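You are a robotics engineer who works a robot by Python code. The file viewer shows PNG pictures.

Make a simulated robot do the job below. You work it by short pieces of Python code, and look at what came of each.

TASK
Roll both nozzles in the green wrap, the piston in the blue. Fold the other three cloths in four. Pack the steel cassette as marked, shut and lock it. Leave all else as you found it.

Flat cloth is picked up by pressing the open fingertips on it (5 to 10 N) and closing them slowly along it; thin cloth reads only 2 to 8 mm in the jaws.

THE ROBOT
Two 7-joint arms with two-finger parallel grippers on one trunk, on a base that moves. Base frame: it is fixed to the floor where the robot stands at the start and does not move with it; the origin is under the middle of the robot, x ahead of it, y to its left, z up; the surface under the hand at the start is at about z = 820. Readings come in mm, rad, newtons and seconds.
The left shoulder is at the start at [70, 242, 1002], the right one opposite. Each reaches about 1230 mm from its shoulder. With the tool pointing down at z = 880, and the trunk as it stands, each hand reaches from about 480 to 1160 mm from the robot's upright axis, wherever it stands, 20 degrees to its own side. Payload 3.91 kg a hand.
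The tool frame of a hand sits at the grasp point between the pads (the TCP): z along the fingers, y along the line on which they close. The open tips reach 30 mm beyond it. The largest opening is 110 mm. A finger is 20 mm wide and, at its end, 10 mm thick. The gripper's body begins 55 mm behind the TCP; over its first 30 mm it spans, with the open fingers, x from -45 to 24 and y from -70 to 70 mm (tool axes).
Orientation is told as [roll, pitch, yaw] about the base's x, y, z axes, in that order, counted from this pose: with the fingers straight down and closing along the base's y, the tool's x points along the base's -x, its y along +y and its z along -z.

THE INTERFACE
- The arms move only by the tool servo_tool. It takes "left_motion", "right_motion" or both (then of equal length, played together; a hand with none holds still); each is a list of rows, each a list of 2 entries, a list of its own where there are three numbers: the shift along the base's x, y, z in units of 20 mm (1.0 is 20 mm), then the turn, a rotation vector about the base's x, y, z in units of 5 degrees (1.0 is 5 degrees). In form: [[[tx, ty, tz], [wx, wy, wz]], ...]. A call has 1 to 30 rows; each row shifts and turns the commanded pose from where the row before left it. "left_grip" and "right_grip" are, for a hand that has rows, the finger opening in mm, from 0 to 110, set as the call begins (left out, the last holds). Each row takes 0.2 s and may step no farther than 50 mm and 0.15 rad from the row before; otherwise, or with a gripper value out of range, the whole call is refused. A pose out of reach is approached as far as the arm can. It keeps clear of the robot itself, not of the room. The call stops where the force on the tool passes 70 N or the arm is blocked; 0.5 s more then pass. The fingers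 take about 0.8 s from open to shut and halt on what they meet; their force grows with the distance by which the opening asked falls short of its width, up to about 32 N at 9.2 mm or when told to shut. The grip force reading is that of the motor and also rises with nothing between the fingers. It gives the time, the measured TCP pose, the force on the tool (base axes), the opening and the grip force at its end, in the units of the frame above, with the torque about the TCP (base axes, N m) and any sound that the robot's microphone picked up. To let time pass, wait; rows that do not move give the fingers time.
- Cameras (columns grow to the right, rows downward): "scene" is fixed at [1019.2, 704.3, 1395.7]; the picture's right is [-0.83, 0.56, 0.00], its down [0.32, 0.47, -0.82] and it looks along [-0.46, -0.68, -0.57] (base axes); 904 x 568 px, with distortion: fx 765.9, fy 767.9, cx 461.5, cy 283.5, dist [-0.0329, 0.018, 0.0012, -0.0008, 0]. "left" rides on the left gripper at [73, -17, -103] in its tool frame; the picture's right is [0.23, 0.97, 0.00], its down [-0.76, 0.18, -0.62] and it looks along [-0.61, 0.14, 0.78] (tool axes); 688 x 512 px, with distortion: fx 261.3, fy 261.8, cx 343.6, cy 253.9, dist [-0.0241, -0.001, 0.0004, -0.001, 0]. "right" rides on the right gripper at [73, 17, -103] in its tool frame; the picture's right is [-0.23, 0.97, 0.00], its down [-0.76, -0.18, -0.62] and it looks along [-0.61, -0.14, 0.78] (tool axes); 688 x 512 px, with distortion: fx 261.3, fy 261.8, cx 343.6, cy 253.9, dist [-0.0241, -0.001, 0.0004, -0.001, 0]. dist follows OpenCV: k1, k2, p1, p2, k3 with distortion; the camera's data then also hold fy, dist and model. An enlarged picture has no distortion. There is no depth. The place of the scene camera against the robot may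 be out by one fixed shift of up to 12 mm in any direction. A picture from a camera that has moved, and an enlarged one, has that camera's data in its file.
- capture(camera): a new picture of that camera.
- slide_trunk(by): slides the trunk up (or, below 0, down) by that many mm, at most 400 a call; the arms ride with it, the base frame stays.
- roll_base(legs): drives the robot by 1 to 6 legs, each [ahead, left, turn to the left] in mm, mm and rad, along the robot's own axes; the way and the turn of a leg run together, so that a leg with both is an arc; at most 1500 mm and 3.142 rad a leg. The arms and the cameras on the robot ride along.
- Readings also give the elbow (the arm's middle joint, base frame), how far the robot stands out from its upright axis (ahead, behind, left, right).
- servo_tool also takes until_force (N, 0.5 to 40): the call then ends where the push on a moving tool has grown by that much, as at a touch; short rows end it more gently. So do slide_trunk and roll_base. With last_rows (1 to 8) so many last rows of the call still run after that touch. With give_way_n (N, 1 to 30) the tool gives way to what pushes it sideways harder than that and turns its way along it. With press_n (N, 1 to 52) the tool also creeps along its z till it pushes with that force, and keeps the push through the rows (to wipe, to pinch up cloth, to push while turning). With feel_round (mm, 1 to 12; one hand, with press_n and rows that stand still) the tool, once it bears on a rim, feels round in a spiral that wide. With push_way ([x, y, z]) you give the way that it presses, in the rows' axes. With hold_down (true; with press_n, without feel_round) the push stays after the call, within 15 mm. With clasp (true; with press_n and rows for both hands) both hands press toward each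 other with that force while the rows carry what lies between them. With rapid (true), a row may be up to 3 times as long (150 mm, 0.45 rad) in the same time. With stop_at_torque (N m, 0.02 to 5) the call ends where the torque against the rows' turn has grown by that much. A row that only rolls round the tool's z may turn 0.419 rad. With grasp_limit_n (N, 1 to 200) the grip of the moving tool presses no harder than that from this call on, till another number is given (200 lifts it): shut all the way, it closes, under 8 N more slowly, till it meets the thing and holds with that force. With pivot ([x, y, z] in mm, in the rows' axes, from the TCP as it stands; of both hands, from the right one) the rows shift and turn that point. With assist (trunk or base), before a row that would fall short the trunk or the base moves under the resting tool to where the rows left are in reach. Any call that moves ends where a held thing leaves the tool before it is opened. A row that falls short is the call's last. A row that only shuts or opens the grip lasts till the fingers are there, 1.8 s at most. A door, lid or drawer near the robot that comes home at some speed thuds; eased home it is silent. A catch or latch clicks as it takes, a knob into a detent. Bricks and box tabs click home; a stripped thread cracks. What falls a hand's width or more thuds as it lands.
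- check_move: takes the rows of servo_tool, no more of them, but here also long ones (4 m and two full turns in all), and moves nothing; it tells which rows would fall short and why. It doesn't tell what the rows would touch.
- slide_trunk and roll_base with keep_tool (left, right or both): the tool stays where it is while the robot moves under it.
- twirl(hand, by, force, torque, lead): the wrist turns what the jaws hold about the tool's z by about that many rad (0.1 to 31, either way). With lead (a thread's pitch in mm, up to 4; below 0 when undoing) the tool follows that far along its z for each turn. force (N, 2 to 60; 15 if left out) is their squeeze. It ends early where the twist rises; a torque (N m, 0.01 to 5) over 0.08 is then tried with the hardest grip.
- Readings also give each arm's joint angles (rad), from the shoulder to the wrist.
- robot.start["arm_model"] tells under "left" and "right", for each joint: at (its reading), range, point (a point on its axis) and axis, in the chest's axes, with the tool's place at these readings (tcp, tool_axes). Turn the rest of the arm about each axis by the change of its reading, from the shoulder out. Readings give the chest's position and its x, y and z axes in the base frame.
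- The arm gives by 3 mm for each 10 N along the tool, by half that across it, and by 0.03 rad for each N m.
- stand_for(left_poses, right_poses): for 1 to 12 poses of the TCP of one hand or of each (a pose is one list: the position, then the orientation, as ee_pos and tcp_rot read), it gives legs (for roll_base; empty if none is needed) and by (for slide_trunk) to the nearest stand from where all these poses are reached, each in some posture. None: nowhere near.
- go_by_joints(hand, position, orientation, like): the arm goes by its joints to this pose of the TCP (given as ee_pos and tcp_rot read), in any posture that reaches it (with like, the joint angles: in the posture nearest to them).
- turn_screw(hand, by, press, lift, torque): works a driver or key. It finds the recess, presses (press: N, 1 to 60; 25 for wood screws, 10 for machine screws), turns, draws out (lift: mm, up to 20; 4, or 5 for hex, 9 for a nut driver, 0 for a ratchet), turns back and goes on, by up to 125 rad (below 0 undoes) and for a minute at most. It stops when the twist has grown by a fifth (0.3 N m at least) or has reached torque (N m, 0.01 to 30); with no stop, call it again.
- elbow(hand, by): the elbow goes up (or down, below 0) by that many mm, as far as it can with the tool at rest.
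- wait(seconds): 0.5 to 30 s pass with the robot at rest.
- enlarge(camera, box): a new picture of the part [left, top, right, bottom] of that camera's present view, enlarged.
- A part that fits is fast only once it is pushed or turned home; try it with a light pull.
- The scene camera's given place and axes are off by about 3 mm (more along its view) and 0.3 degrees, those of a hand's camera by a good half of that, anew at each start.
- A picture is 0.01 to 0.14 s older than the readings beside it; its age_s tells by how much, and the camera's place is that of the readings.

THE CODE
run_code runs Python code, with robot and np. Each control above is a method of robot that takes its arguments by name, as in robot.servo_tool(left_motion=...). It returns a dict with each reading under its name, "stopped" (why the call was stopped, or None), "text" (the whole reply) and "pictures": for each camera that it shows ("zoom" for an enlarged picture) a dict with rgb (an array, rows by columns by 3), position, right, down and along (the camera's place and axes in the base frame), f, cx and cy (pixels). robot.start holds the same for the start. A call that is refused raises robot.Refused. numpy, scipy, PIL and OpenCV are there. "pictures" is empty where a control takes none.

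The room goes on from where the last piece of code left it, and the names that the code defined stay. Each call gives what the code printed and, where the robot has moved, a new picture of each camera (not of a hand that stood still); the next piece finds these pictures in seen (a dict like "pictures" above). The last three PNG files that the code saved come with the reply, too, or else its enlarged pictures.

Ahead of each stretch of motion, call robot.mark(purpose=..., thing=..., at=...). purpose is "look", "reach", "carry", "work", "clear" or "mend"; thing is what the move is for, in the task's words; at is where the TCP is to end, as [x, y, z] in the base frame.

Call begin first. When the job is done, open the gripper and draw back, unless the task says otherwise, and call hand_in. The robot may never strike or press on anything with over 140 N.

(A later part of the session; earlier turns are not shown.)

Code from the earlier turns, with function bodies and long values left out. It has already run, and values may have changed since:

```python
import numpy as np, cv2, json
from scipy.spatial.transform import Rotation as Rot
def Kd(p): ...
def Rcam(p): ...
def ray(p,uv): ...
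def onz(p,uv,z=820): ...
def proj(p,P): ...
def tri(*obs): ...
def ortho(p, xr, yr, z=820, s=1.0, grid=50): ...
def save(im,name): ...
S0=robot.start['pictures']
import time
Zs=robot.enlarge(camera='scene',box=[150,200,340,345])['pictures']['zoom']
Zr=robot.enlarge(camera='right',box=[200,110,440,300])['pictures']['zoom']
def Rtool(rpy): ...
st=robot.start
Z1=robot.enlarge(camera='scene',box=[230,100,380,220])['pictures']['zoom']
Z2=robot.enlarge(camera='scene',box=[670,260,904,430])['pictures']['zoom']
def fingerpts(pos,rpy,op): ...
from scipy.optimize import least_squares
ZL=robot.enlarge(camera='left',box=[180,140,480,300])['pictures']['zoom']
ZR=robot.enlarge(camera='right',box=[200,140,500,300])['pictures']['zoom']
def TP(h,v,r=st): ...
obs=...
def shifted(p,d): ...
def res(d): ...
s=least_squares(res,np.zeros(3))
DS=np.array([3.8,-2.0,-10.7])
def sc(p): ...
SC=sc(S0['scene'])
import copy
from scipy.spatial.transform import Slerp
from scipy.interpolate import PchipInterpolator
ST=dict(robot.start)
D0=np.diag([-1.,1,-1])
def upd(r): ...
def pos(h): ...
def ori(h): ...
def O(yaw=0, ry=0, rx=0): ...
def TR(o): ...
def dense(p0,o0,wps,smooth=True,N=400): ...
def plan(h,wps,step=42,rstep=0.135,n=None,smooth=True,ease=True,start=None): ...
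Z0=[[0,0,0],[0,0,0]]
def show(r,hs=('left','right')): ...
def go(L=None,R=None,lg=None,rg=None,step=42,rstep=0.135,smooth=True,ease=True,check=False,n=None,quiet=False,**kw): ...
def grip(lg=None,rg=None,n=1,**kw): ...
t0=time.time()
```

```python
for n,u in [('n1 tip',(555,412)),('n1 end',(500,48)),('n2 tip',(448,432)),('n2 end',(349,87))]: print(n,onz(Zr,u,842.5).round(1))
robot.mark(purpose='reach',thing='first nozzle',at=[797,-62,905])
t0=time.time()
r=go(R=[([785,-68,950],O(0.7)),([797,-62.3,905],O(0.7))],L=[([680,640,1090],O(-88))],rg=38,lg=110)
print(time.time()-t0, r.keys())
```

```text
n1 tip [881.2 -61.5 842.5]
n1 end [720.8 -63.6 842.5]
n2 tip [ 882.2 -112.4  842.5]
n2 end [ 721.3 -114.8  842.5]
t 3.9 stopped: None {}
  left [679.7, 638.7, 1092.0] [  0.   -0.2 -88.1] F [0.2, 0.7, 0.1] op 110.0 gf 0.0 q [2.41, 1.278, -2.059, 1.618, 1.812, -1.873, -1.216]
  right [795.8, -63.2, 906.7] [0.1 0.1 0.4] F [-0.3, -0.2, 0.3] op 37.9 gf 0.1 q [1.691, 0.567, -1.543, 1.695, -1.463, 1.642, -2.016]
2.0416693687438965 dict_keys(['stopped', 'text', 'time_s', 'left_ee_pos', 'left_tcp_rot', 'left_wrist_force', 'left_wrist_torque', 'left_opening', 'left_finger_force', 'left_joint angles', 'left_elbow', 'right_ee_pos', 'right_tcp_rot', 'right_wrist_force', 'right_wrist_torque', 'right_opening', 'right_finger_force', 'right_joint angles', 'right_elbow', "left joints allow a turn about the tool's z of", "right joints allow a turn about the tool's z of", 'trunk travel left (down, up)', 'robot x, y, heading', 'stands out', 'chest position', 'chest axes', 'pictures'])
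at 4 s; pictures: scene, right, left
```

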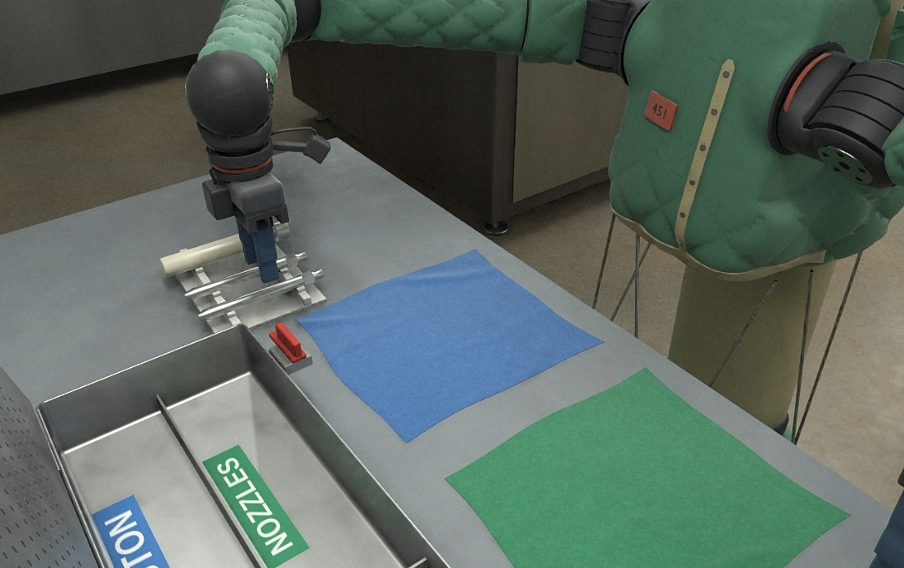

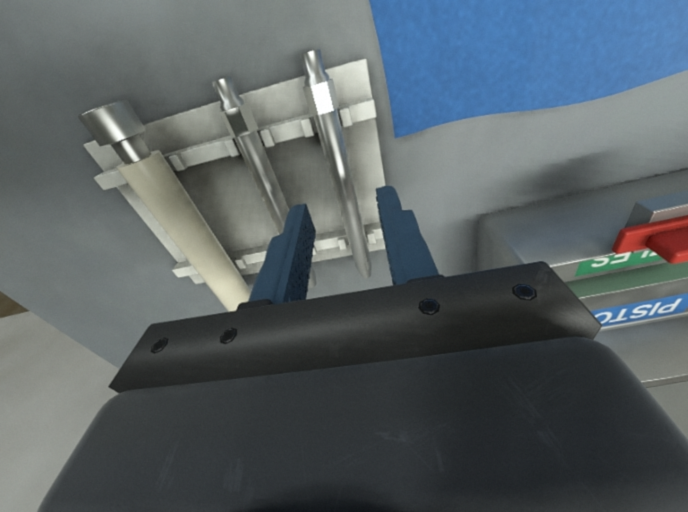

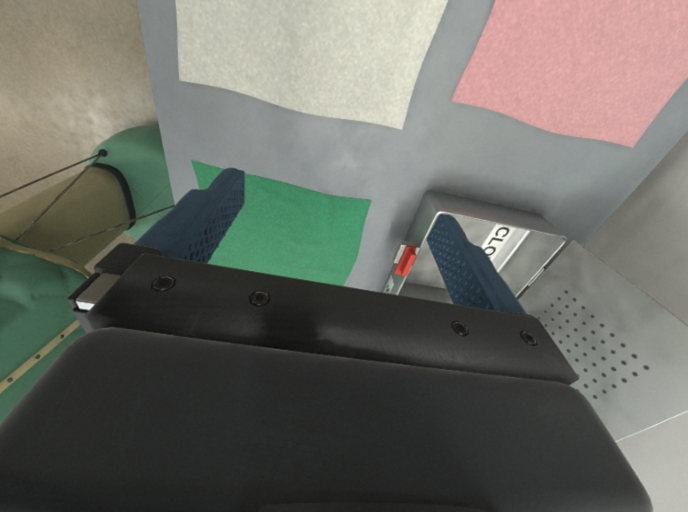

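```python
S1=copy.deepcopy(seen)
ZB=robot.enlarge(camera='left',box=[370,170,688,460])['pictures']['zoom']
save(ZB['rgb'],'a.png')
save(ortho(S1['left'],(400,1200),(300,850),s=1.2),'o1.png')
save(ortho(S1['right'],(680,920),(-230,0),z=842.5,s=3,grid=20),'o2.png')
print(r['text'])
```

```text
time_s: 3.9
left_ee_pos: [679.7, 638.7, 1092.0]
left_tcp_rot: [0.0, -0.004, -1.538]
left_wrist_force: [0.2, 0.7, 0.1]
left_wrist_torque: [-0.1, 0.03, 0.01]
left_opening: 110.0
left_finger_force: 0.0
left_joint angles: [2.41, 1.278, -2.059, 1.618, 1.812, -1.873, -1.216]
left_elbow: [209.0, 751.0, 1130.0]
right_ee_pos: [795.8, -63.2, 906.7]
right_tcp_rot: [0.002, 0.002, 0.007]
right_wrist_force: [-0.3, -0.2, 0.3]
right_wrist_torque: [0.02, -0.03, 0.01]
right_opening: 37.9
right_finger_force: 0.1
right_joint angles: [1.691, 0.567, -1.543, 1.695, -1.463, 1.642, -2.016]
right_elbow: [542.0, -502.0, 1060.0]
left joints allow a turn about the tool's z of: [1.745, -4.189]
right joints allow a turn about the tool's z of: [5.061, -0.873]
trunk travel left (down, up): [-447.0, 493.0]
robot x, y, heading: [-2.2, 0.6, 0.002]
stands out: [850.0, 270.0, 840.0, 580.0]
chest position: [8.8, 3.0, 1000.9]
chest axes: [[1.0, -0.0002, -0.0088], [0.0001, 1.0, -0.003], [0.0088, 0.003, 1.0]]
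at 4 s; pictures: a.png, o1.png, o2.png
```

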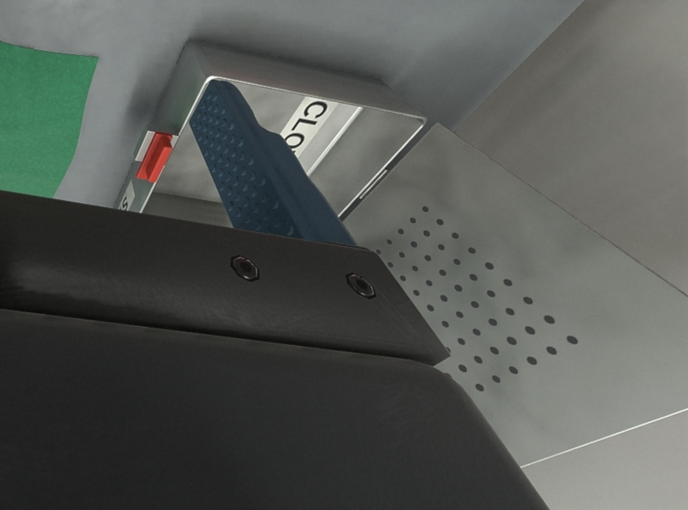

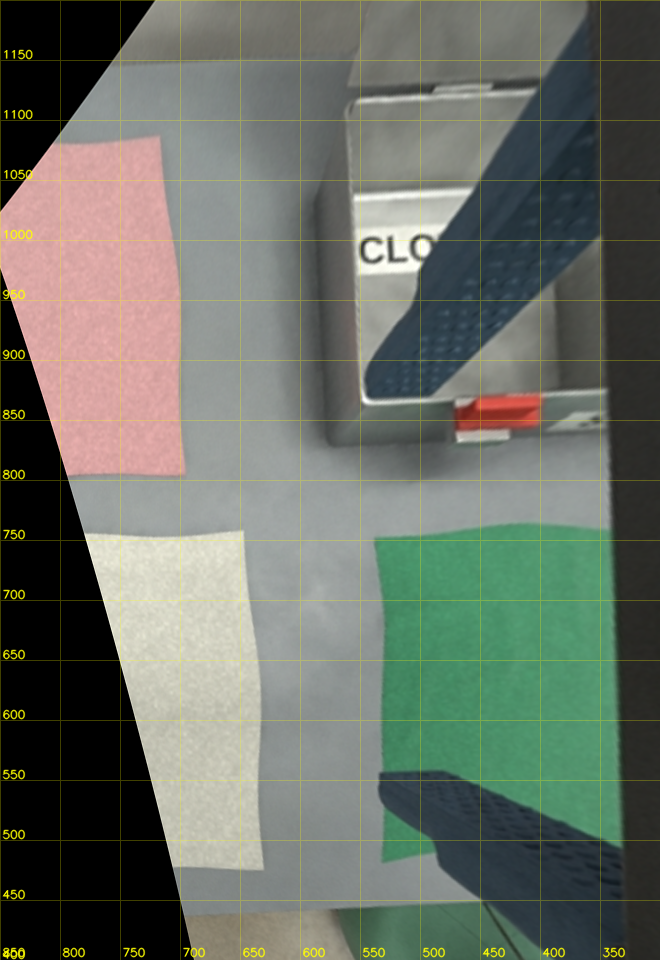

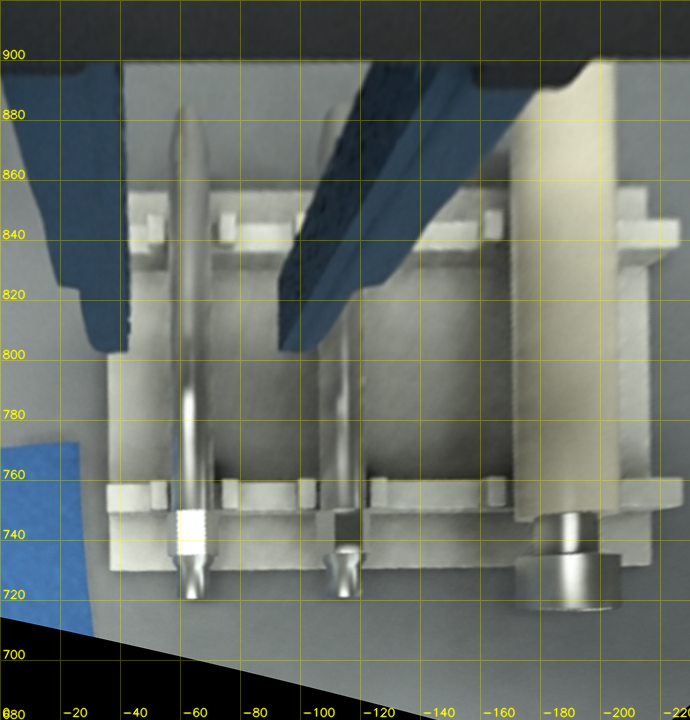

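```python
robot.mark(purpose='reach',thing='first nozzle',at=[798,-63,867])
r=go(R=[([798,-63,867],O(0.6))],step=20)
r=grip(rg=0)
robot.mark(purpose='carry',thing='first nozzle',at=[568,404,885])
if 9<r['right_opening']<18:
    r=go(R=[([796,-61,920],O(0.6)),([700,130,960],O(-35)),([590,370,930],O(-84)),([568,404,885],O(-88.3))])
```

```text
t 4.7 stopped: None {}
  right [798.0, -63.3, 866.9] [-0.2 -0.2  0.9] F [-0.2, -0.2, 0.4] op 37.9 gf 0.1 q [1.667, 0.569, -1.58, 1.703, -1.497, 1.597, -2.023]
t 5.4 stopped: None {}
  right [798.3, -63.2, 866.5] [-0.3 -0.2  0.9] F [-0.2, -0.3, 0.4] op 13.2 gf 32.6 q [1.667, 0.567, -1.581, 1.702, -1.497, 1.597, -2.025]
t 9.2 stopped: None {}
  right [567.7, 403.7, 885.0] [  0.2   0.1 -88.3] F [-0.2, 0.0, -1.2] op 13.2 gf 31.8 q [1.81, -0.194, -1.639, 1.513, -1.342, 1.466, 0.087]
at 9 s; pictures: scene, right
```

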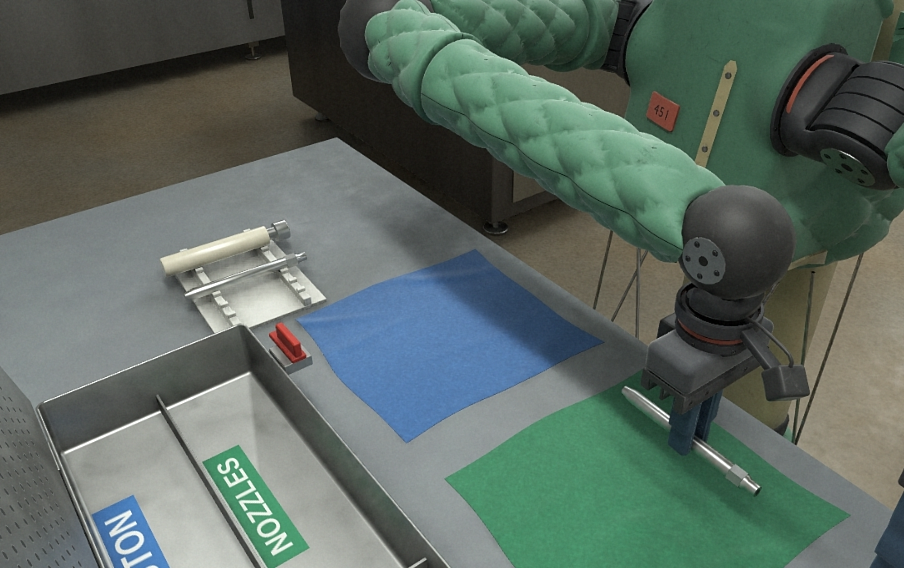

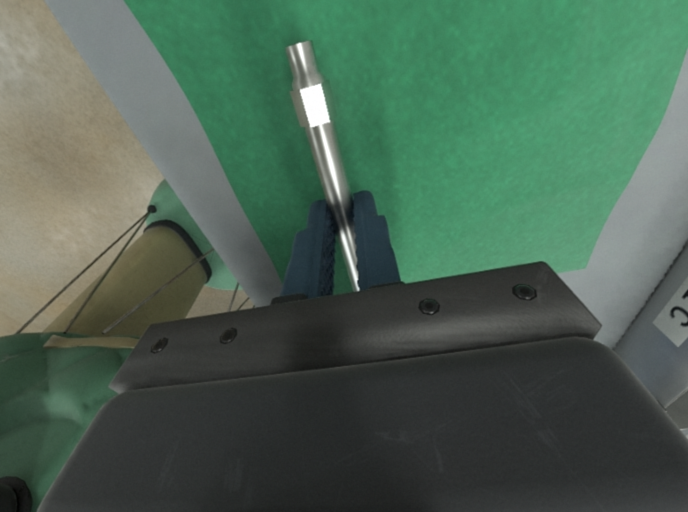

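```python
def mask_of(im,col):
    h=cv2.cvtColor(im,cv2.COLOR_RGB2HSV).astype(int)
    H,S,V=h[...,0],h[...,1],h[...,2]
    if col=='green': return (H>55)&(H<90)&(S>80)
    if col=='blue': return (H>98)&(H<118)&(S>90)&(V>95)
    if col=='pink': return ((H<10)|(H>168))&(S>40)
    if col=='yellow': return (H>15)&(H<35)&(S>80)
def edges(p,col,xr,yr,ys,z=821):
    im=ortho(p,xr,yr,z=z,s=2,grid=0);m=mask_of(im,col);out=[]
    for y in ys:
        c=int((yr[1]-y)*2);i=np.where(m[:,c])[0]
        out.append((y,xr[1]-i.max()/2,xr[1]-i.min()/2) if len(i) else (y,None,None))
    return out
print(edges(seen['right'],'green',(460,800),(250,560),range(290,530,20)))
print(edges(SC,'green',(460,800),(250,560),range(290,530,20)))
save(ortho(seen['right'],(430,860),(230,560),s=2,grid=20),'o1.png')
```

```text
[(290, np.float64(736.5), np.float64(760.5)), (310, np.float64(539.5), np.float64(760.0)), (330, np.float64(496.5), np.float64(759.5)), (350, np.float64(496.5), np.float64(760.5)), (370, np.float64(495.5), np.float64(763.5)), (390, np.float64(494.5), np.float64(765.0)), (410, np.float64(493.5), np.float64(766.5)), (430, np.float64(494.0), np.float64(765.0)), (450, np.float64(494.0), np.float64(762.5)), (470, np.float64(493.0), np.float64(735.0)), (490, np.float64(491.0), np.float64(612.5)), (510, np.float64(487.0), np.float64(516.5))]
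[(290, np.float64(491.0), np.float64(762.0)), (310, np.float64(493.5), np.float64(760.5)), (330, np.float64(494.5), np.float64(760.0)), (350, np.float64(495.0), np.float64(761.0)), (370, np.float64(493.5), np.float64(762.5)), (390, np.float64(493.0), np.float64(764.5)), (410, np.float64(492.0), np.float64(753.5)), (430, np.float64(492.5), np.float64(724.0)), (450, np.float64(492.5), np.float64(695.0)), (470, np.float64(492.0), np.float64(665.5)), (490, np.float64(489.5), np.float64(636.0)), (510, np.float64(486.0), np.float64(607.0))]
at 9 s; pictures: o1.png
```

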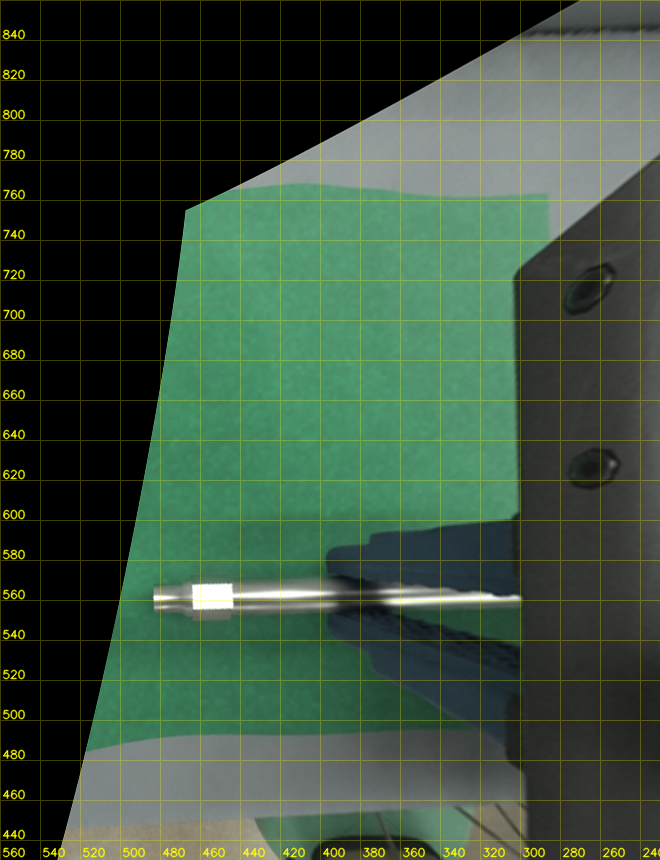

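```python
robot.mark(purpose='carry',thing='first nozzle',at=[571,407,854])
r=go(R=[([571,407,863],O(-88.3))],step=15)
r=go(R=[([571,407,851],O(-88.3))],step=2.5,ease=False,until_force=3)
print(r['text'])
```

```text
t 10.1 stopped: None {}
  right [571.0, 407.9, 862.5] [  0.1  -0.1 -88.2] F [0.2, -0.2, -1.1] op 13.2 gf 31.9 q [1.787, -0.204, -1.66, 1.501, -1.36, 1.45, 0.082]
t 11.9 stopped: stopped in row 5 (right hand): the force on the tool changed by as much as was asked; the commanded pose now lies on the row's line, as far along as the tool got {}
  right [571.5, 406.6, 852.0] [  0.1   0.  -88.2] F [-0.2, 0.0, 0.8] op 13.2 gf 32.3 q [1.777, -0.202, -1.67, 1.504, -1.37, 1.44, 0.084]
time_s: 11.9
left_ee_pos: [679.6, 639.4, 1091.3]
left_tcp_rot: [-0.002, -0.004, -1.536]
left_wrist_force: [0.5, 0.3, 0.2]
left_wrist_torque: [-0.03, 0.07, -0.01]
left_opening: 110.0
left_finger_force: 0.0
left_joint angles: [2.41, 1.272, -2.058, 1.621, 1.813, -1.876, -1.21]
left_elbow: [210.0, 750.0, 1131.0]
right_ee_pos: [571.5, 406.6, 852.0]
right_tcp_rot: [0.002, 0.0, -1.539]
right_wrist_force: [-0.2, 0.0, 0.8]
right_wrist_torque: [0.06, 0.02, 0.01]
right_opening: 13.2
right_finger_force: 32.3
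right_joint angles: [1.777, -0.202, -1.67, 1.504, -1.37, 1.44, 0.084]
right_elbow: [582.0, -98.0, 1105.0]
right joints allow a turn about the tool's z of: [2.967, -2.967]
trunk travel left (down, up): [-446.0, 494.0]
robot x, y, heading: [-2.2, 0.6, 0.002]
stands out: [750.0, 270.0, 840.0, 320.0]
chest position: [8.6, 6.8, 1000.5]
chest axes: [[1.0, -0.0002, -0.0085], [0.0001, 1.0, -0.0068], [0.0085, 0.0068, 0.9999]]
stopped in row 5 (right hand): the force on the tool changed by as much as was asked; the commanded pose now lies on the row's line, as far along as the tool got
at 12 s; pictures: scene, right
```

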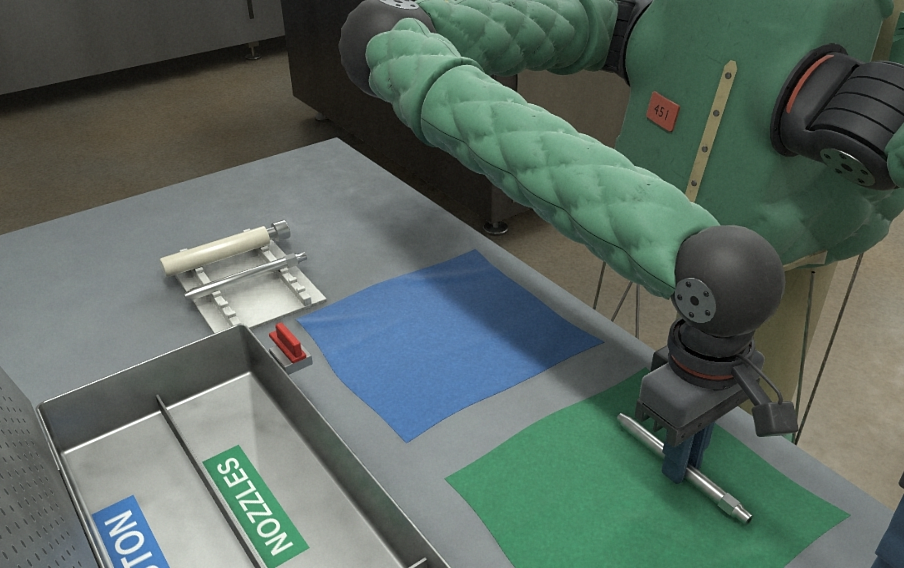

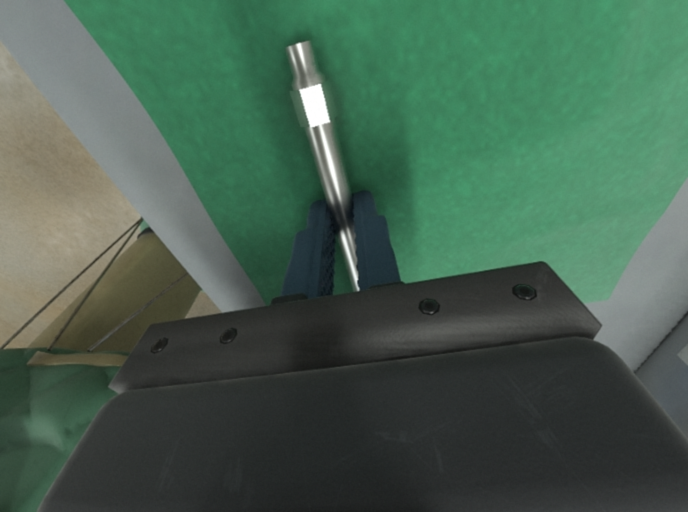

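```python
robot.mark(purpose='clear',thing='first nozzle',at=[571,406,900])
r=go(R=[(pos('right')+[0,0,1.2],None)],rg=24,n=2)
robot.mark(purpose='reach',thing='second nozzle',at=[798,-114,867])
r=go(R=[([572,404,895],O(-88)),([700,130,950],O(-35)),([794,-108,925],O(0.6)),([798,-114,895],O(0.6))],rg=36)
r=go(R=[([798,-114,866.5],O(0.6))],step=18)
```

```text
t 12.7 stopped: None {}
  right [571.4, 406.7, 852.4] [  0.    0.  -88.2] F [0.0, 0.0, 0.4] op 24.1 gf 0.0 q [1.777, -0.202, -1.67, 1.504, -1.368, 1.442, 0.082]
t 16.7 stopped: None {}
  right [797.6, -114.3, 895.6] [0.1 0.3 0.4] F [-0.4, -0.2, 0.1] op 36.1 gf 0.0 q [1.695, 0.646, -1.562, 1.721, -1.461, 1.632, -2.072]
t 17.5 stopped: None {}
  right [798.4, -114.3, 866.5] [-0.3 -0.1  0.4] F [0.5, 0.0, 0.4] op 36.1 gf 0.1 q [1.667, 0.648, -1.578, 1.728, -1.499, 1.606, -2.066]
at 18 s; pictures: scene, right
```

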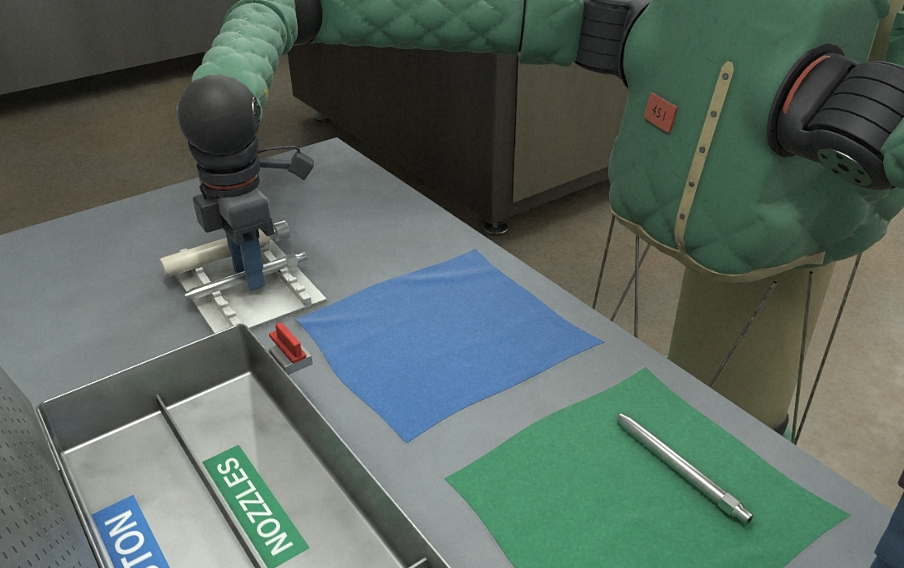

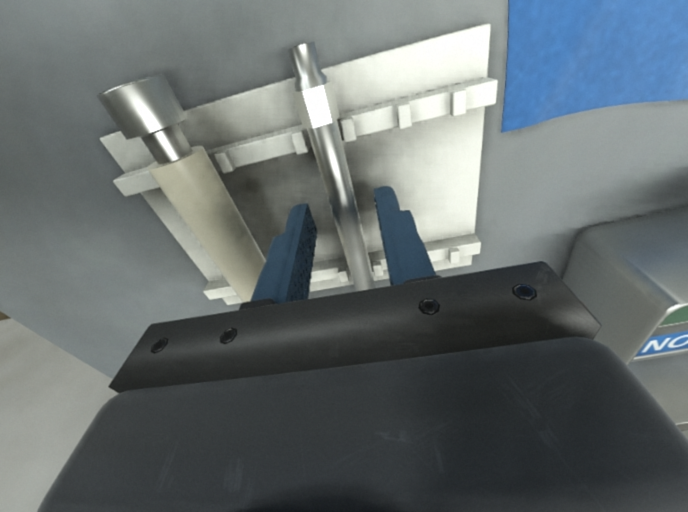

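```python
P=sc(seen['scene']);print(onz(P,(622,417),829).round(1),onz(P,(748,519),829).round(1))
r=grip(rg=0)
robot.mark(purpose='carry',thing='second nozzle',at=[543,401,853])
if 9<r['right_opening']<18:
    path=[([796,-112,920],O(0.6)),([690,110,955],O(25)),([565,360,915],O(85)),([543.5,401,875],O(91.7))]
    go(R=path,check=True)
    r=go(R=path)
    print(r["right joints allow a turn about the tool's z of"])
```

```text
[572.5 327.  829. ] [568.4 483.  829. ]
t 18.3 stopped: None {}
  right [798.2, -113.7, 867.3] [-0.3 -0.1  0.4] F [-0.6, 0.5, 2.2] op 13.2 gf 32.0 q [1.667, 0.646, -1.576, 1.728, -1.497, 1.607, -2.066]
18 every row is in reach
t 22.4 stopped: None {}
  right [543.7, 400.5, 874.7] [ 0.2 -0.1 91.7] F [0.2, -0.3, -1.2] op 13.2 gf 32.1 q [1.662, -0.19, -1.517, 1.564, -1.489, 1.6, -2.985]
[6.109, 0.0]
at 22 s; pictures: scene, right
```

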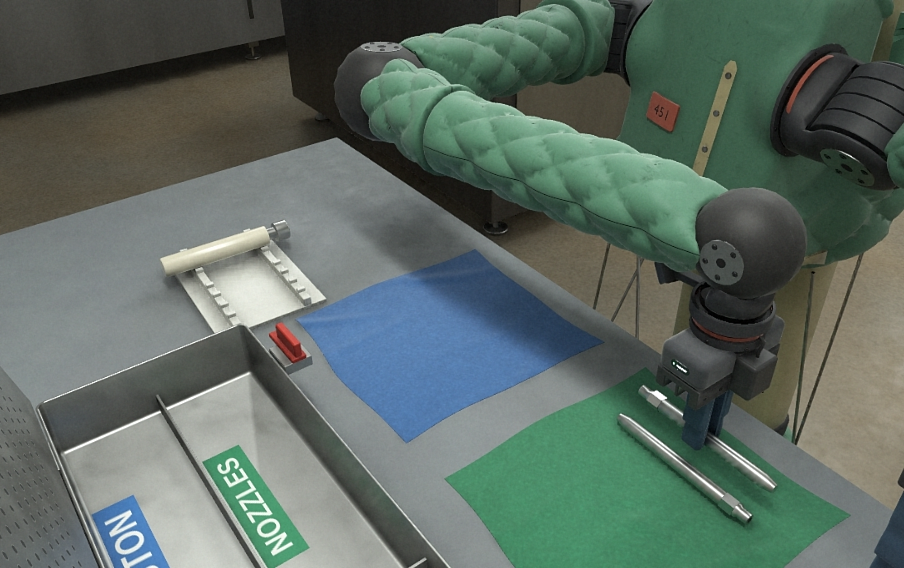

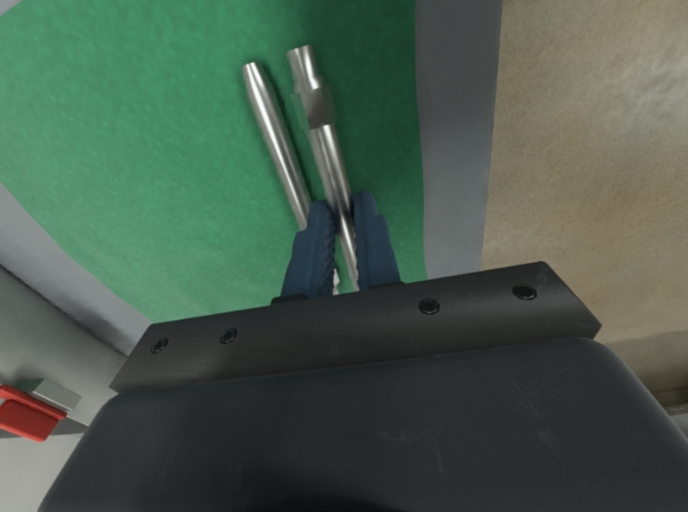

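```python
r=go(R=[([543.3,401,856],O(91.7))],step=12)
r=go(R=[([543.3,401,852],O(91.7))],step=2,ease=False,until_force=2.5)
robot.mark(purpose='clear',thing='second nozzle',at=[543,401,880])
r=go(R=[(pos('right')+[0,0,0.8],None)],rg=19,n=2)
r=go(R=[([543,399,882],O(91.7))],step=18)
robot.mark(purpose='reach',thing='near edge of the green wrap',at=[510,330,865])
Lp=[([560,540,950],O(-88.3)),([508,478,868],O(-88.3))];Rp=[([520,350,882],O(91.7)),([511,330,868],O(91.7))]
go(L=Lp,R=Rp,check=True)
r=go(L=Lp,R=Rp,lg=24,rg=24)
```

```text
t 23.3 stopped: None {}
  right [543.3, 400.9, 855.8] [ 0.2 -0.1 91.7] F [-0.2, -0.4, -1.2] op 13.2 gf 32.1 q [1.644, -0.19, -1.536, 1.567, -1.506, 1.585, -2.981]
t 24.5 stopped: stopped in row 2 (right hand): the force on the tool changed by as much as was asked; the commanded pose now lies on the row's line, as far along as the tool got {}
  right [543.6, 400.8, 853.0] [ 0.1  0.2 91.7] F [-0.3, 0.1, -0.4] op 13.2 gf 31.5 q [1.644, -0.192, -1.541, 1.566, -1.508, 1.585, -2.981]
t 25.5 stopped: None {}
  right [543.5, 401.7, 853.6] [ 0.1  0.2 91.7] F [-0.1, 0.1, 0.3] op 19.0 gf 0.1 q [1.644, -0.194, -1.539, 1.564, -1.506, 1.587, -2.983]
t 26.3 stopped: None {}
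  right [542.7, 398.8, 882.8] [-0.1 -0.2 91.7] F [-0.4, -0.5, 0.3] op 19.0 gf 0.0 q [1.67, -0.187, -1.51, 1.569, -1.485, 1.606, -2.981]
9 every row is in reach
t 28.6 stopped: None {}
  left [507.7, 478.1, 867.8] [  0.    0.2 -88.4] F [0.0, 0.7, 0.1] op 23.9 gf 0.1 q [2.196, 1.559, -2.051, 2.307, 1.662, -1.674, -0.794]
  right [510.8, 330.5, 867.5] [-0.1 -0.1 91.7] F [0.0, 0.2, 0.0] op 24.1 gf 0.1 q [1.653, -0.073, -1.52, 1.773, -1.492, 1.593, -2.892]
at 29 s; pictures: scene, right, left
```

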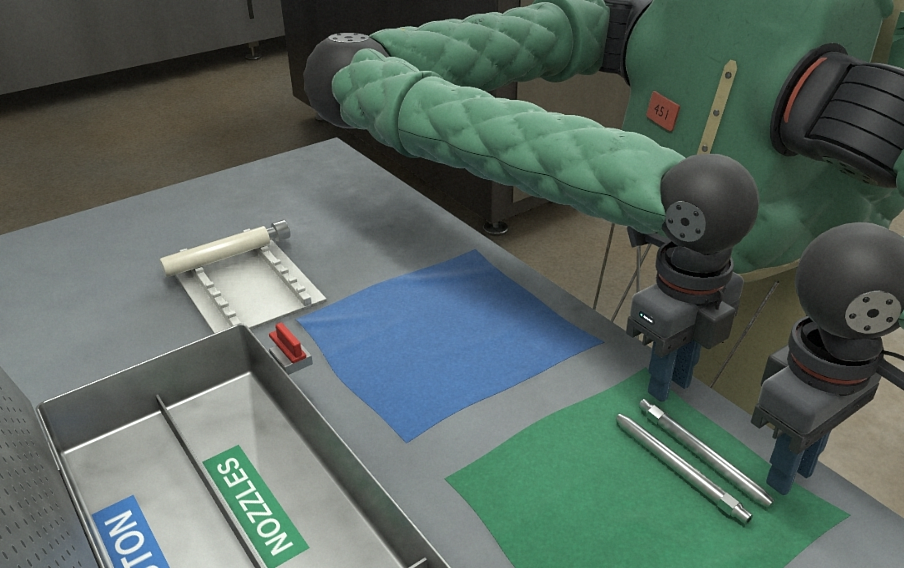

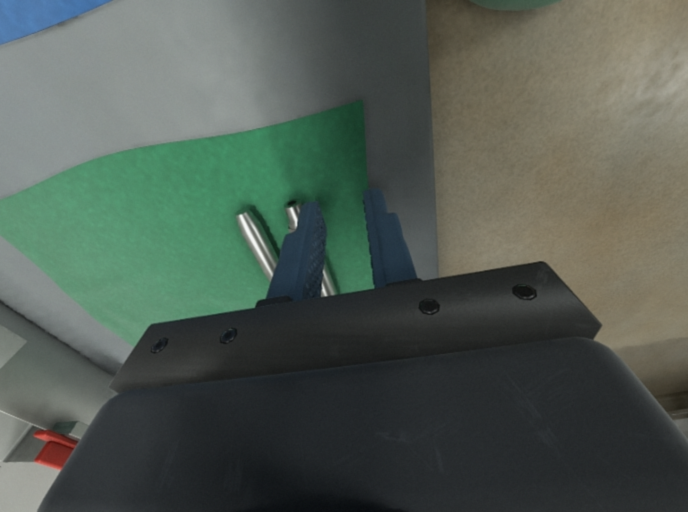

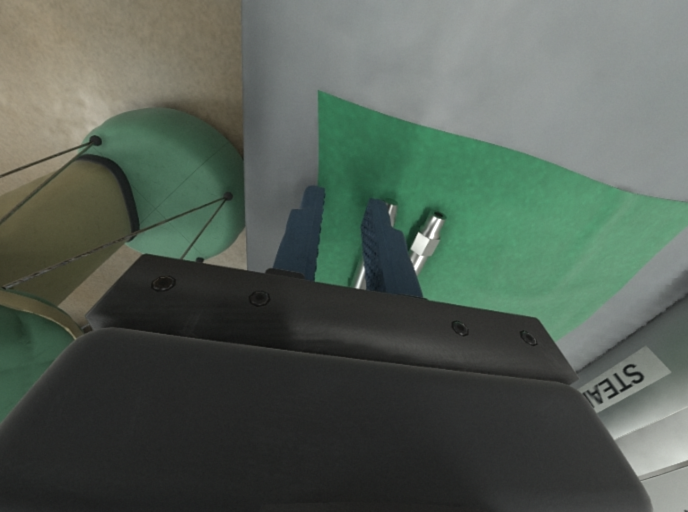

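```python
r=go(L=[([508,478,854],O(-88.3))],R=[([511,330,854],O(91.7))],step=10)
robot.mark(purpose='work',thing='pinch the edge of the green wrap',at=[511,330,850])
r=grip(24,24,n=5,press_n=7);print(r['text'])
for g in (18,12):
    r=grip(g,g,n=1,press_n=7)
r=grip(0,0,n=2,press_n=7)
ZL=robot.enlarge(camera='left',box=[240,130,450,290]);ZR=robot.enlarge(camera='right',box=[240,130,450,290]);ZS=robot.enlarge(camera='scene',box=[590,340,880,560])
```

```text
t 29.4 stopped: None {}
  left [508.1, 477.4, 854.1] [  0.    0.1 -88.4] F [0.1, 0.3, 0.0] op 23.9 gf 0.1 q [2.173, 1.562, -2.059, 2.309, 1.641, -1.651, -0.794]
  right [511.2, 329.0, 854.3] [-0.1 -0.1 91.7] F [-0.1, -0.1, 0.3] op 24.1 gf 0.0 q [1.641, -0.072, -1.534, 1.778, -1.506, 1.581, -2.89]
t 30.5 stopped: None {}
  left [508.0, 477.9, 851.1] [  0.    0.2 -88.4] F [-1.1, 0.9, 8.7] op 23.9 gf 0.0 q [2.164, 1.562, -2.059, 2.307, 1.635, -1.646, -0.798]
  right [510.9, 329.6, 851.1] [ 0.  -0.2 91.7] F [-0.8, -0.3, 6.7] op 24.2 gf 0.1 q [1.635, -0.073, -1.539, 1.775, -1.51, 1.578, -2.894]
time_s: 30.5
left_ee_pos: [508.0, 477.9, 851.1]
left_tcp_rot: [0.0, 0.003, -1.543]
left_wrist_force: [-1.1, 0.9, 8.7]
left_mean force: [-0.22, 0.9, 4.6]
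left_wrist_torque: [-0.1, 0.07, -0.01]
left_opening: 23.9
left_finger_force: 0.0
left_joint angles: [2.164, 1.562, -2.059, 2.307, 1.635, -1.646, -0.798]
left_elbow: [111.0, 783.0, 1008.0]
right_ee_pos: [510.9, 329.6, 851.1]
right_tcp_rot: [0.0, -0.004, 1.6]
right_wrist_force: [-0.8, -0.3, 6.7]
right_mean force: [-0.27, 0.01, 4.53]
right_wrist_torque: [0.0, 0.07, 0.01]
right_opening: 24.2
right_finger_force: 0.1
right_joint angles: [1.635, -0.073, -1.539, 1.775, -1.51, 1.578, -2.894]
right_elbow: [605.0, -166.0, 1037.0]
left joints allow a turn about the tool's z of: [2.094, -3.665]
right joints allow a turn about the tool's z of: [5.934, 0.0]
trunk travel left (down, up): [-446.0, 494.0]
robot x, y, heading: [-2.2, 0.6, 0.002]
stands out: [690.0, 270.0, 870.0, 310.0]
chest position: [6.3, 5.0, 1000.6]
chest axes: [[1.0, -0.0001, -0.0063], [0.0001, 1.0, -0.005], [0.0063, 0.005, 1.0]]
t 31.1 stopped: None {}
  left [507.9, 477.7, 851.1] [  0.1  -0.1 -88.4] F [-0.1, 1.2, 5.6] op 18.1 gf 0.8 q [2.164, 1.564, -2.058, 2.307, 1.637, -1.642, -0.798]
  right [511.3, 329.8, 851.0] [ 0.1 -0.1 92.2] F [-0.5, -1.1, 6.9] op 18.3 gf 0.2 q [1.635, -0.073, -1.538, 1.773, -1.508, 1.58, -2.904]
t 32.0 stopped: None {}
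  left [508.4, 477.9, 851.1] [ -0.1  -0.2 -88.4] F [-0.4, 0.3, 7.0] op 12.2 gf 0.8 q [2.162, 1.562, -2.058, 2.304, 1.639, -1.642, -0.799]
  right [511.2, 329.8, 851.0] [ 0.1  0.  92. ] F [-1.4, -1.5, 9.6] op 11.3 gf 0.3 q [1.635, -0.073, -1.539, 1.772, -1.508, 1.581, -2.901]
t 37.4 stopped: None {}
  left [508.1, 477.8, 851.1] [ -0.1  -0.2 -88.4] F [1.5, 0.3, 6.9] op 1.7 gf 31.8 q [2.159, 1.564, -2.054, 2.306, 1.641, -1.644, -0.798]
  right [511.5, 329.5, 851.1] [ 0.1  0.  92. ] F [1.2, 0.8, 6.3] op 2.4 gf 5.2 q [1.635, -0.073, -1.538, 1.773, -1.506, 1.581, -2.901]
at 37 s; pictures: scene, right, left, 049_zoom.png, 050_zoom.png, 051_zoom.png
```

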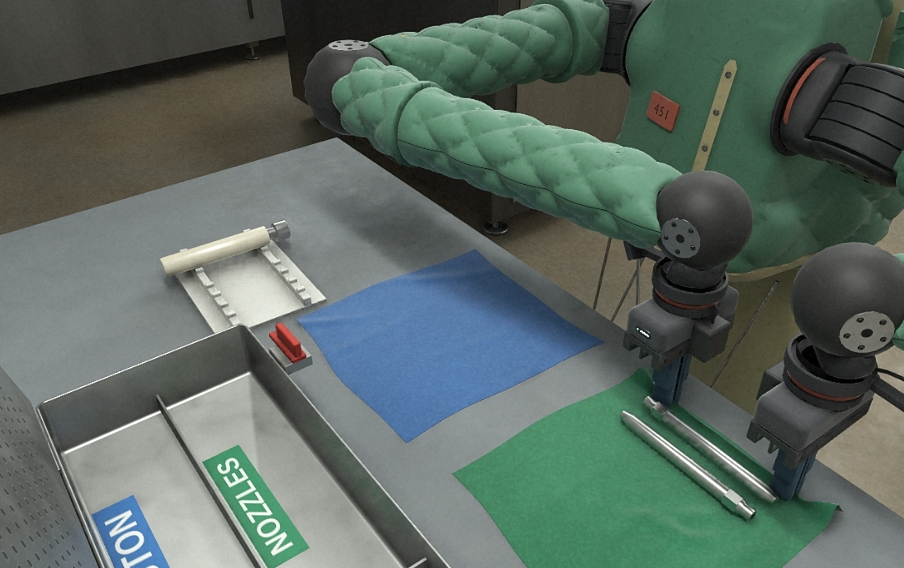

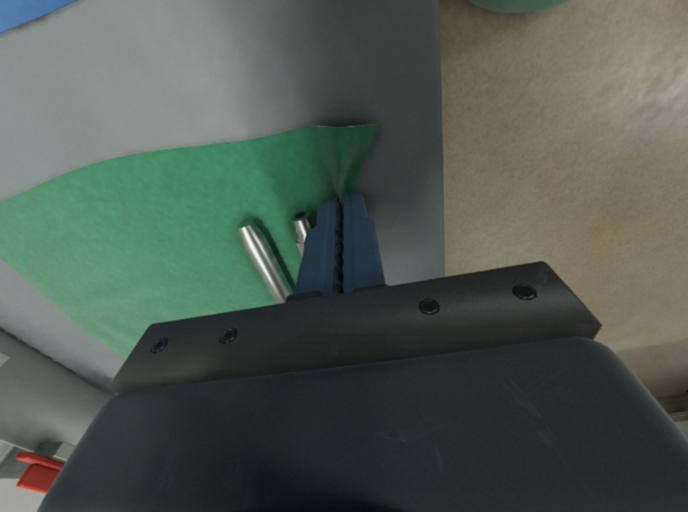

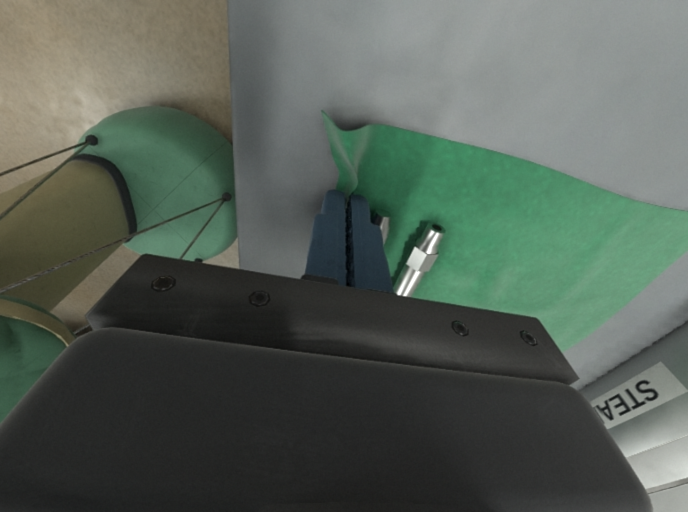

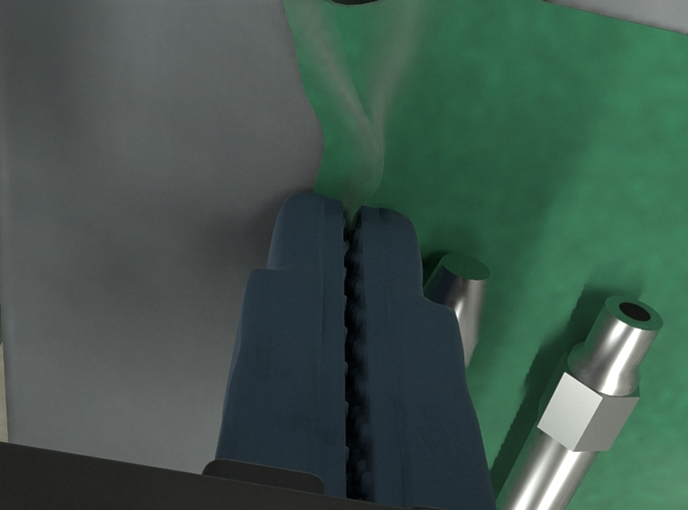

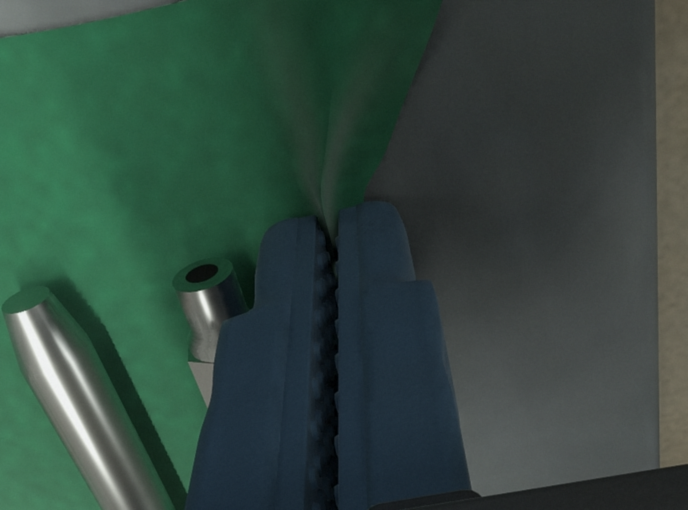

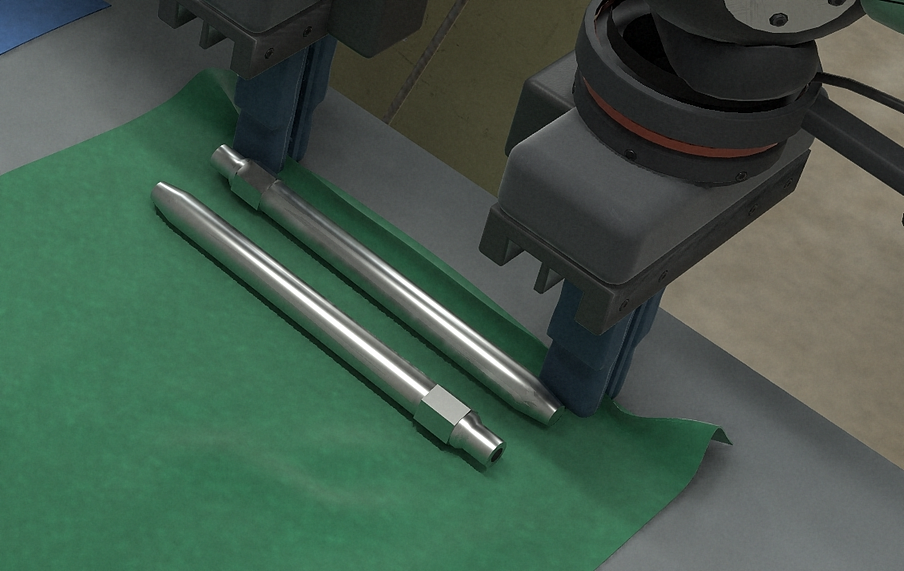

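```python
P=sc(seen['scene']);ZS_=sc(ZS['pictures']['zoom'])
for n,u in [('front tip',(158,192)),('front end',(495,455)),('rear end',(216,156)),('rear tip',(553,415))]: print(n,onz(ZS_,u,828.5).round(1))
def tip(p,o,d=30): # TCP for a fingertip point p
    return (np.array(p,float)-TR(o)[:,2]*d,o)
def tippos(h): return pos(h)+TR(ori(h))[:,2]*30
YL,YR=-88.3,91.7
def both(pts,yl,yr,dxl=-3):
    # pts: (x,z,lean) of fingertips, x given for the right hand
    return dict(L=[tip([x+dxl,yl,z],O(YL,a)) for x,z,a in pts],R=[tip([x,yr,z],O(YR,a)) for x,z,a in pts])
robot.mark(purpose='work',thing='fold the green wrap over the nozzles',at=[575,330,868])
W=both([(511,838,0),(521,847,5),(541,850,18),(560,846,30)],478,330)
go(**W,check=True)
r=go(**W,step=9,rstep=0.07)
def zooms(sbox=None,box=[220,110,470,300],hs=('left','right')):
    out={}
    for h in hs: out[h]=robot.enlarge(camera=h,box=box)['pictures']['zoom']
    if sbox: out['scene']=sc(robot.enlarge(camera='scene',box=sbox)['pictures']['zoom'])
    return out
ZZ=zooms([590,340,880,560])
```

```text
front tip [569.1 324.7 828.5]
front end [562.4 483.  828.5]
rear end [535.1 322.8 828.5]
rear tip [531.5 483.2 828.5]
6 right hand would fall short: row 5 (row 5: joint 6, 7 at its end (1 is at the shoulder); short by 9.0 mm and 0.052 rad; another posture of the arm reaches the last pose; with assist the robot looks for a place from which the rows are in reach)
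t 39.6 stopped: stopped in row 9 (right hand): the arm was blocked (forearm on something outside); the commanded pose is now the measured one {}
  left [546.3, 478.3, 876.7] [-17.3   0.5 -88.3] F [0.0, 0.0, 0.8] op 1.5 gf 32.5 q [2.142, 1.384, -2.063, 2.114, 1.885, -1.806, -0.808]
  right [549.3, 329.4, 879.2] [15.9 -0.3 91.6] F [0.1, -0.1, -0.1] op 2.1 gf 4.3 q [1.358, -0.112, -1.232, 1.613, -1.497, 1.897, -2.997]
at 40 s; hardest press of base, trunk or arm so far: 42 N; pictures: scene, right, left, 055_zoom.png, 056_zoom.png, 057_zoom.png
```

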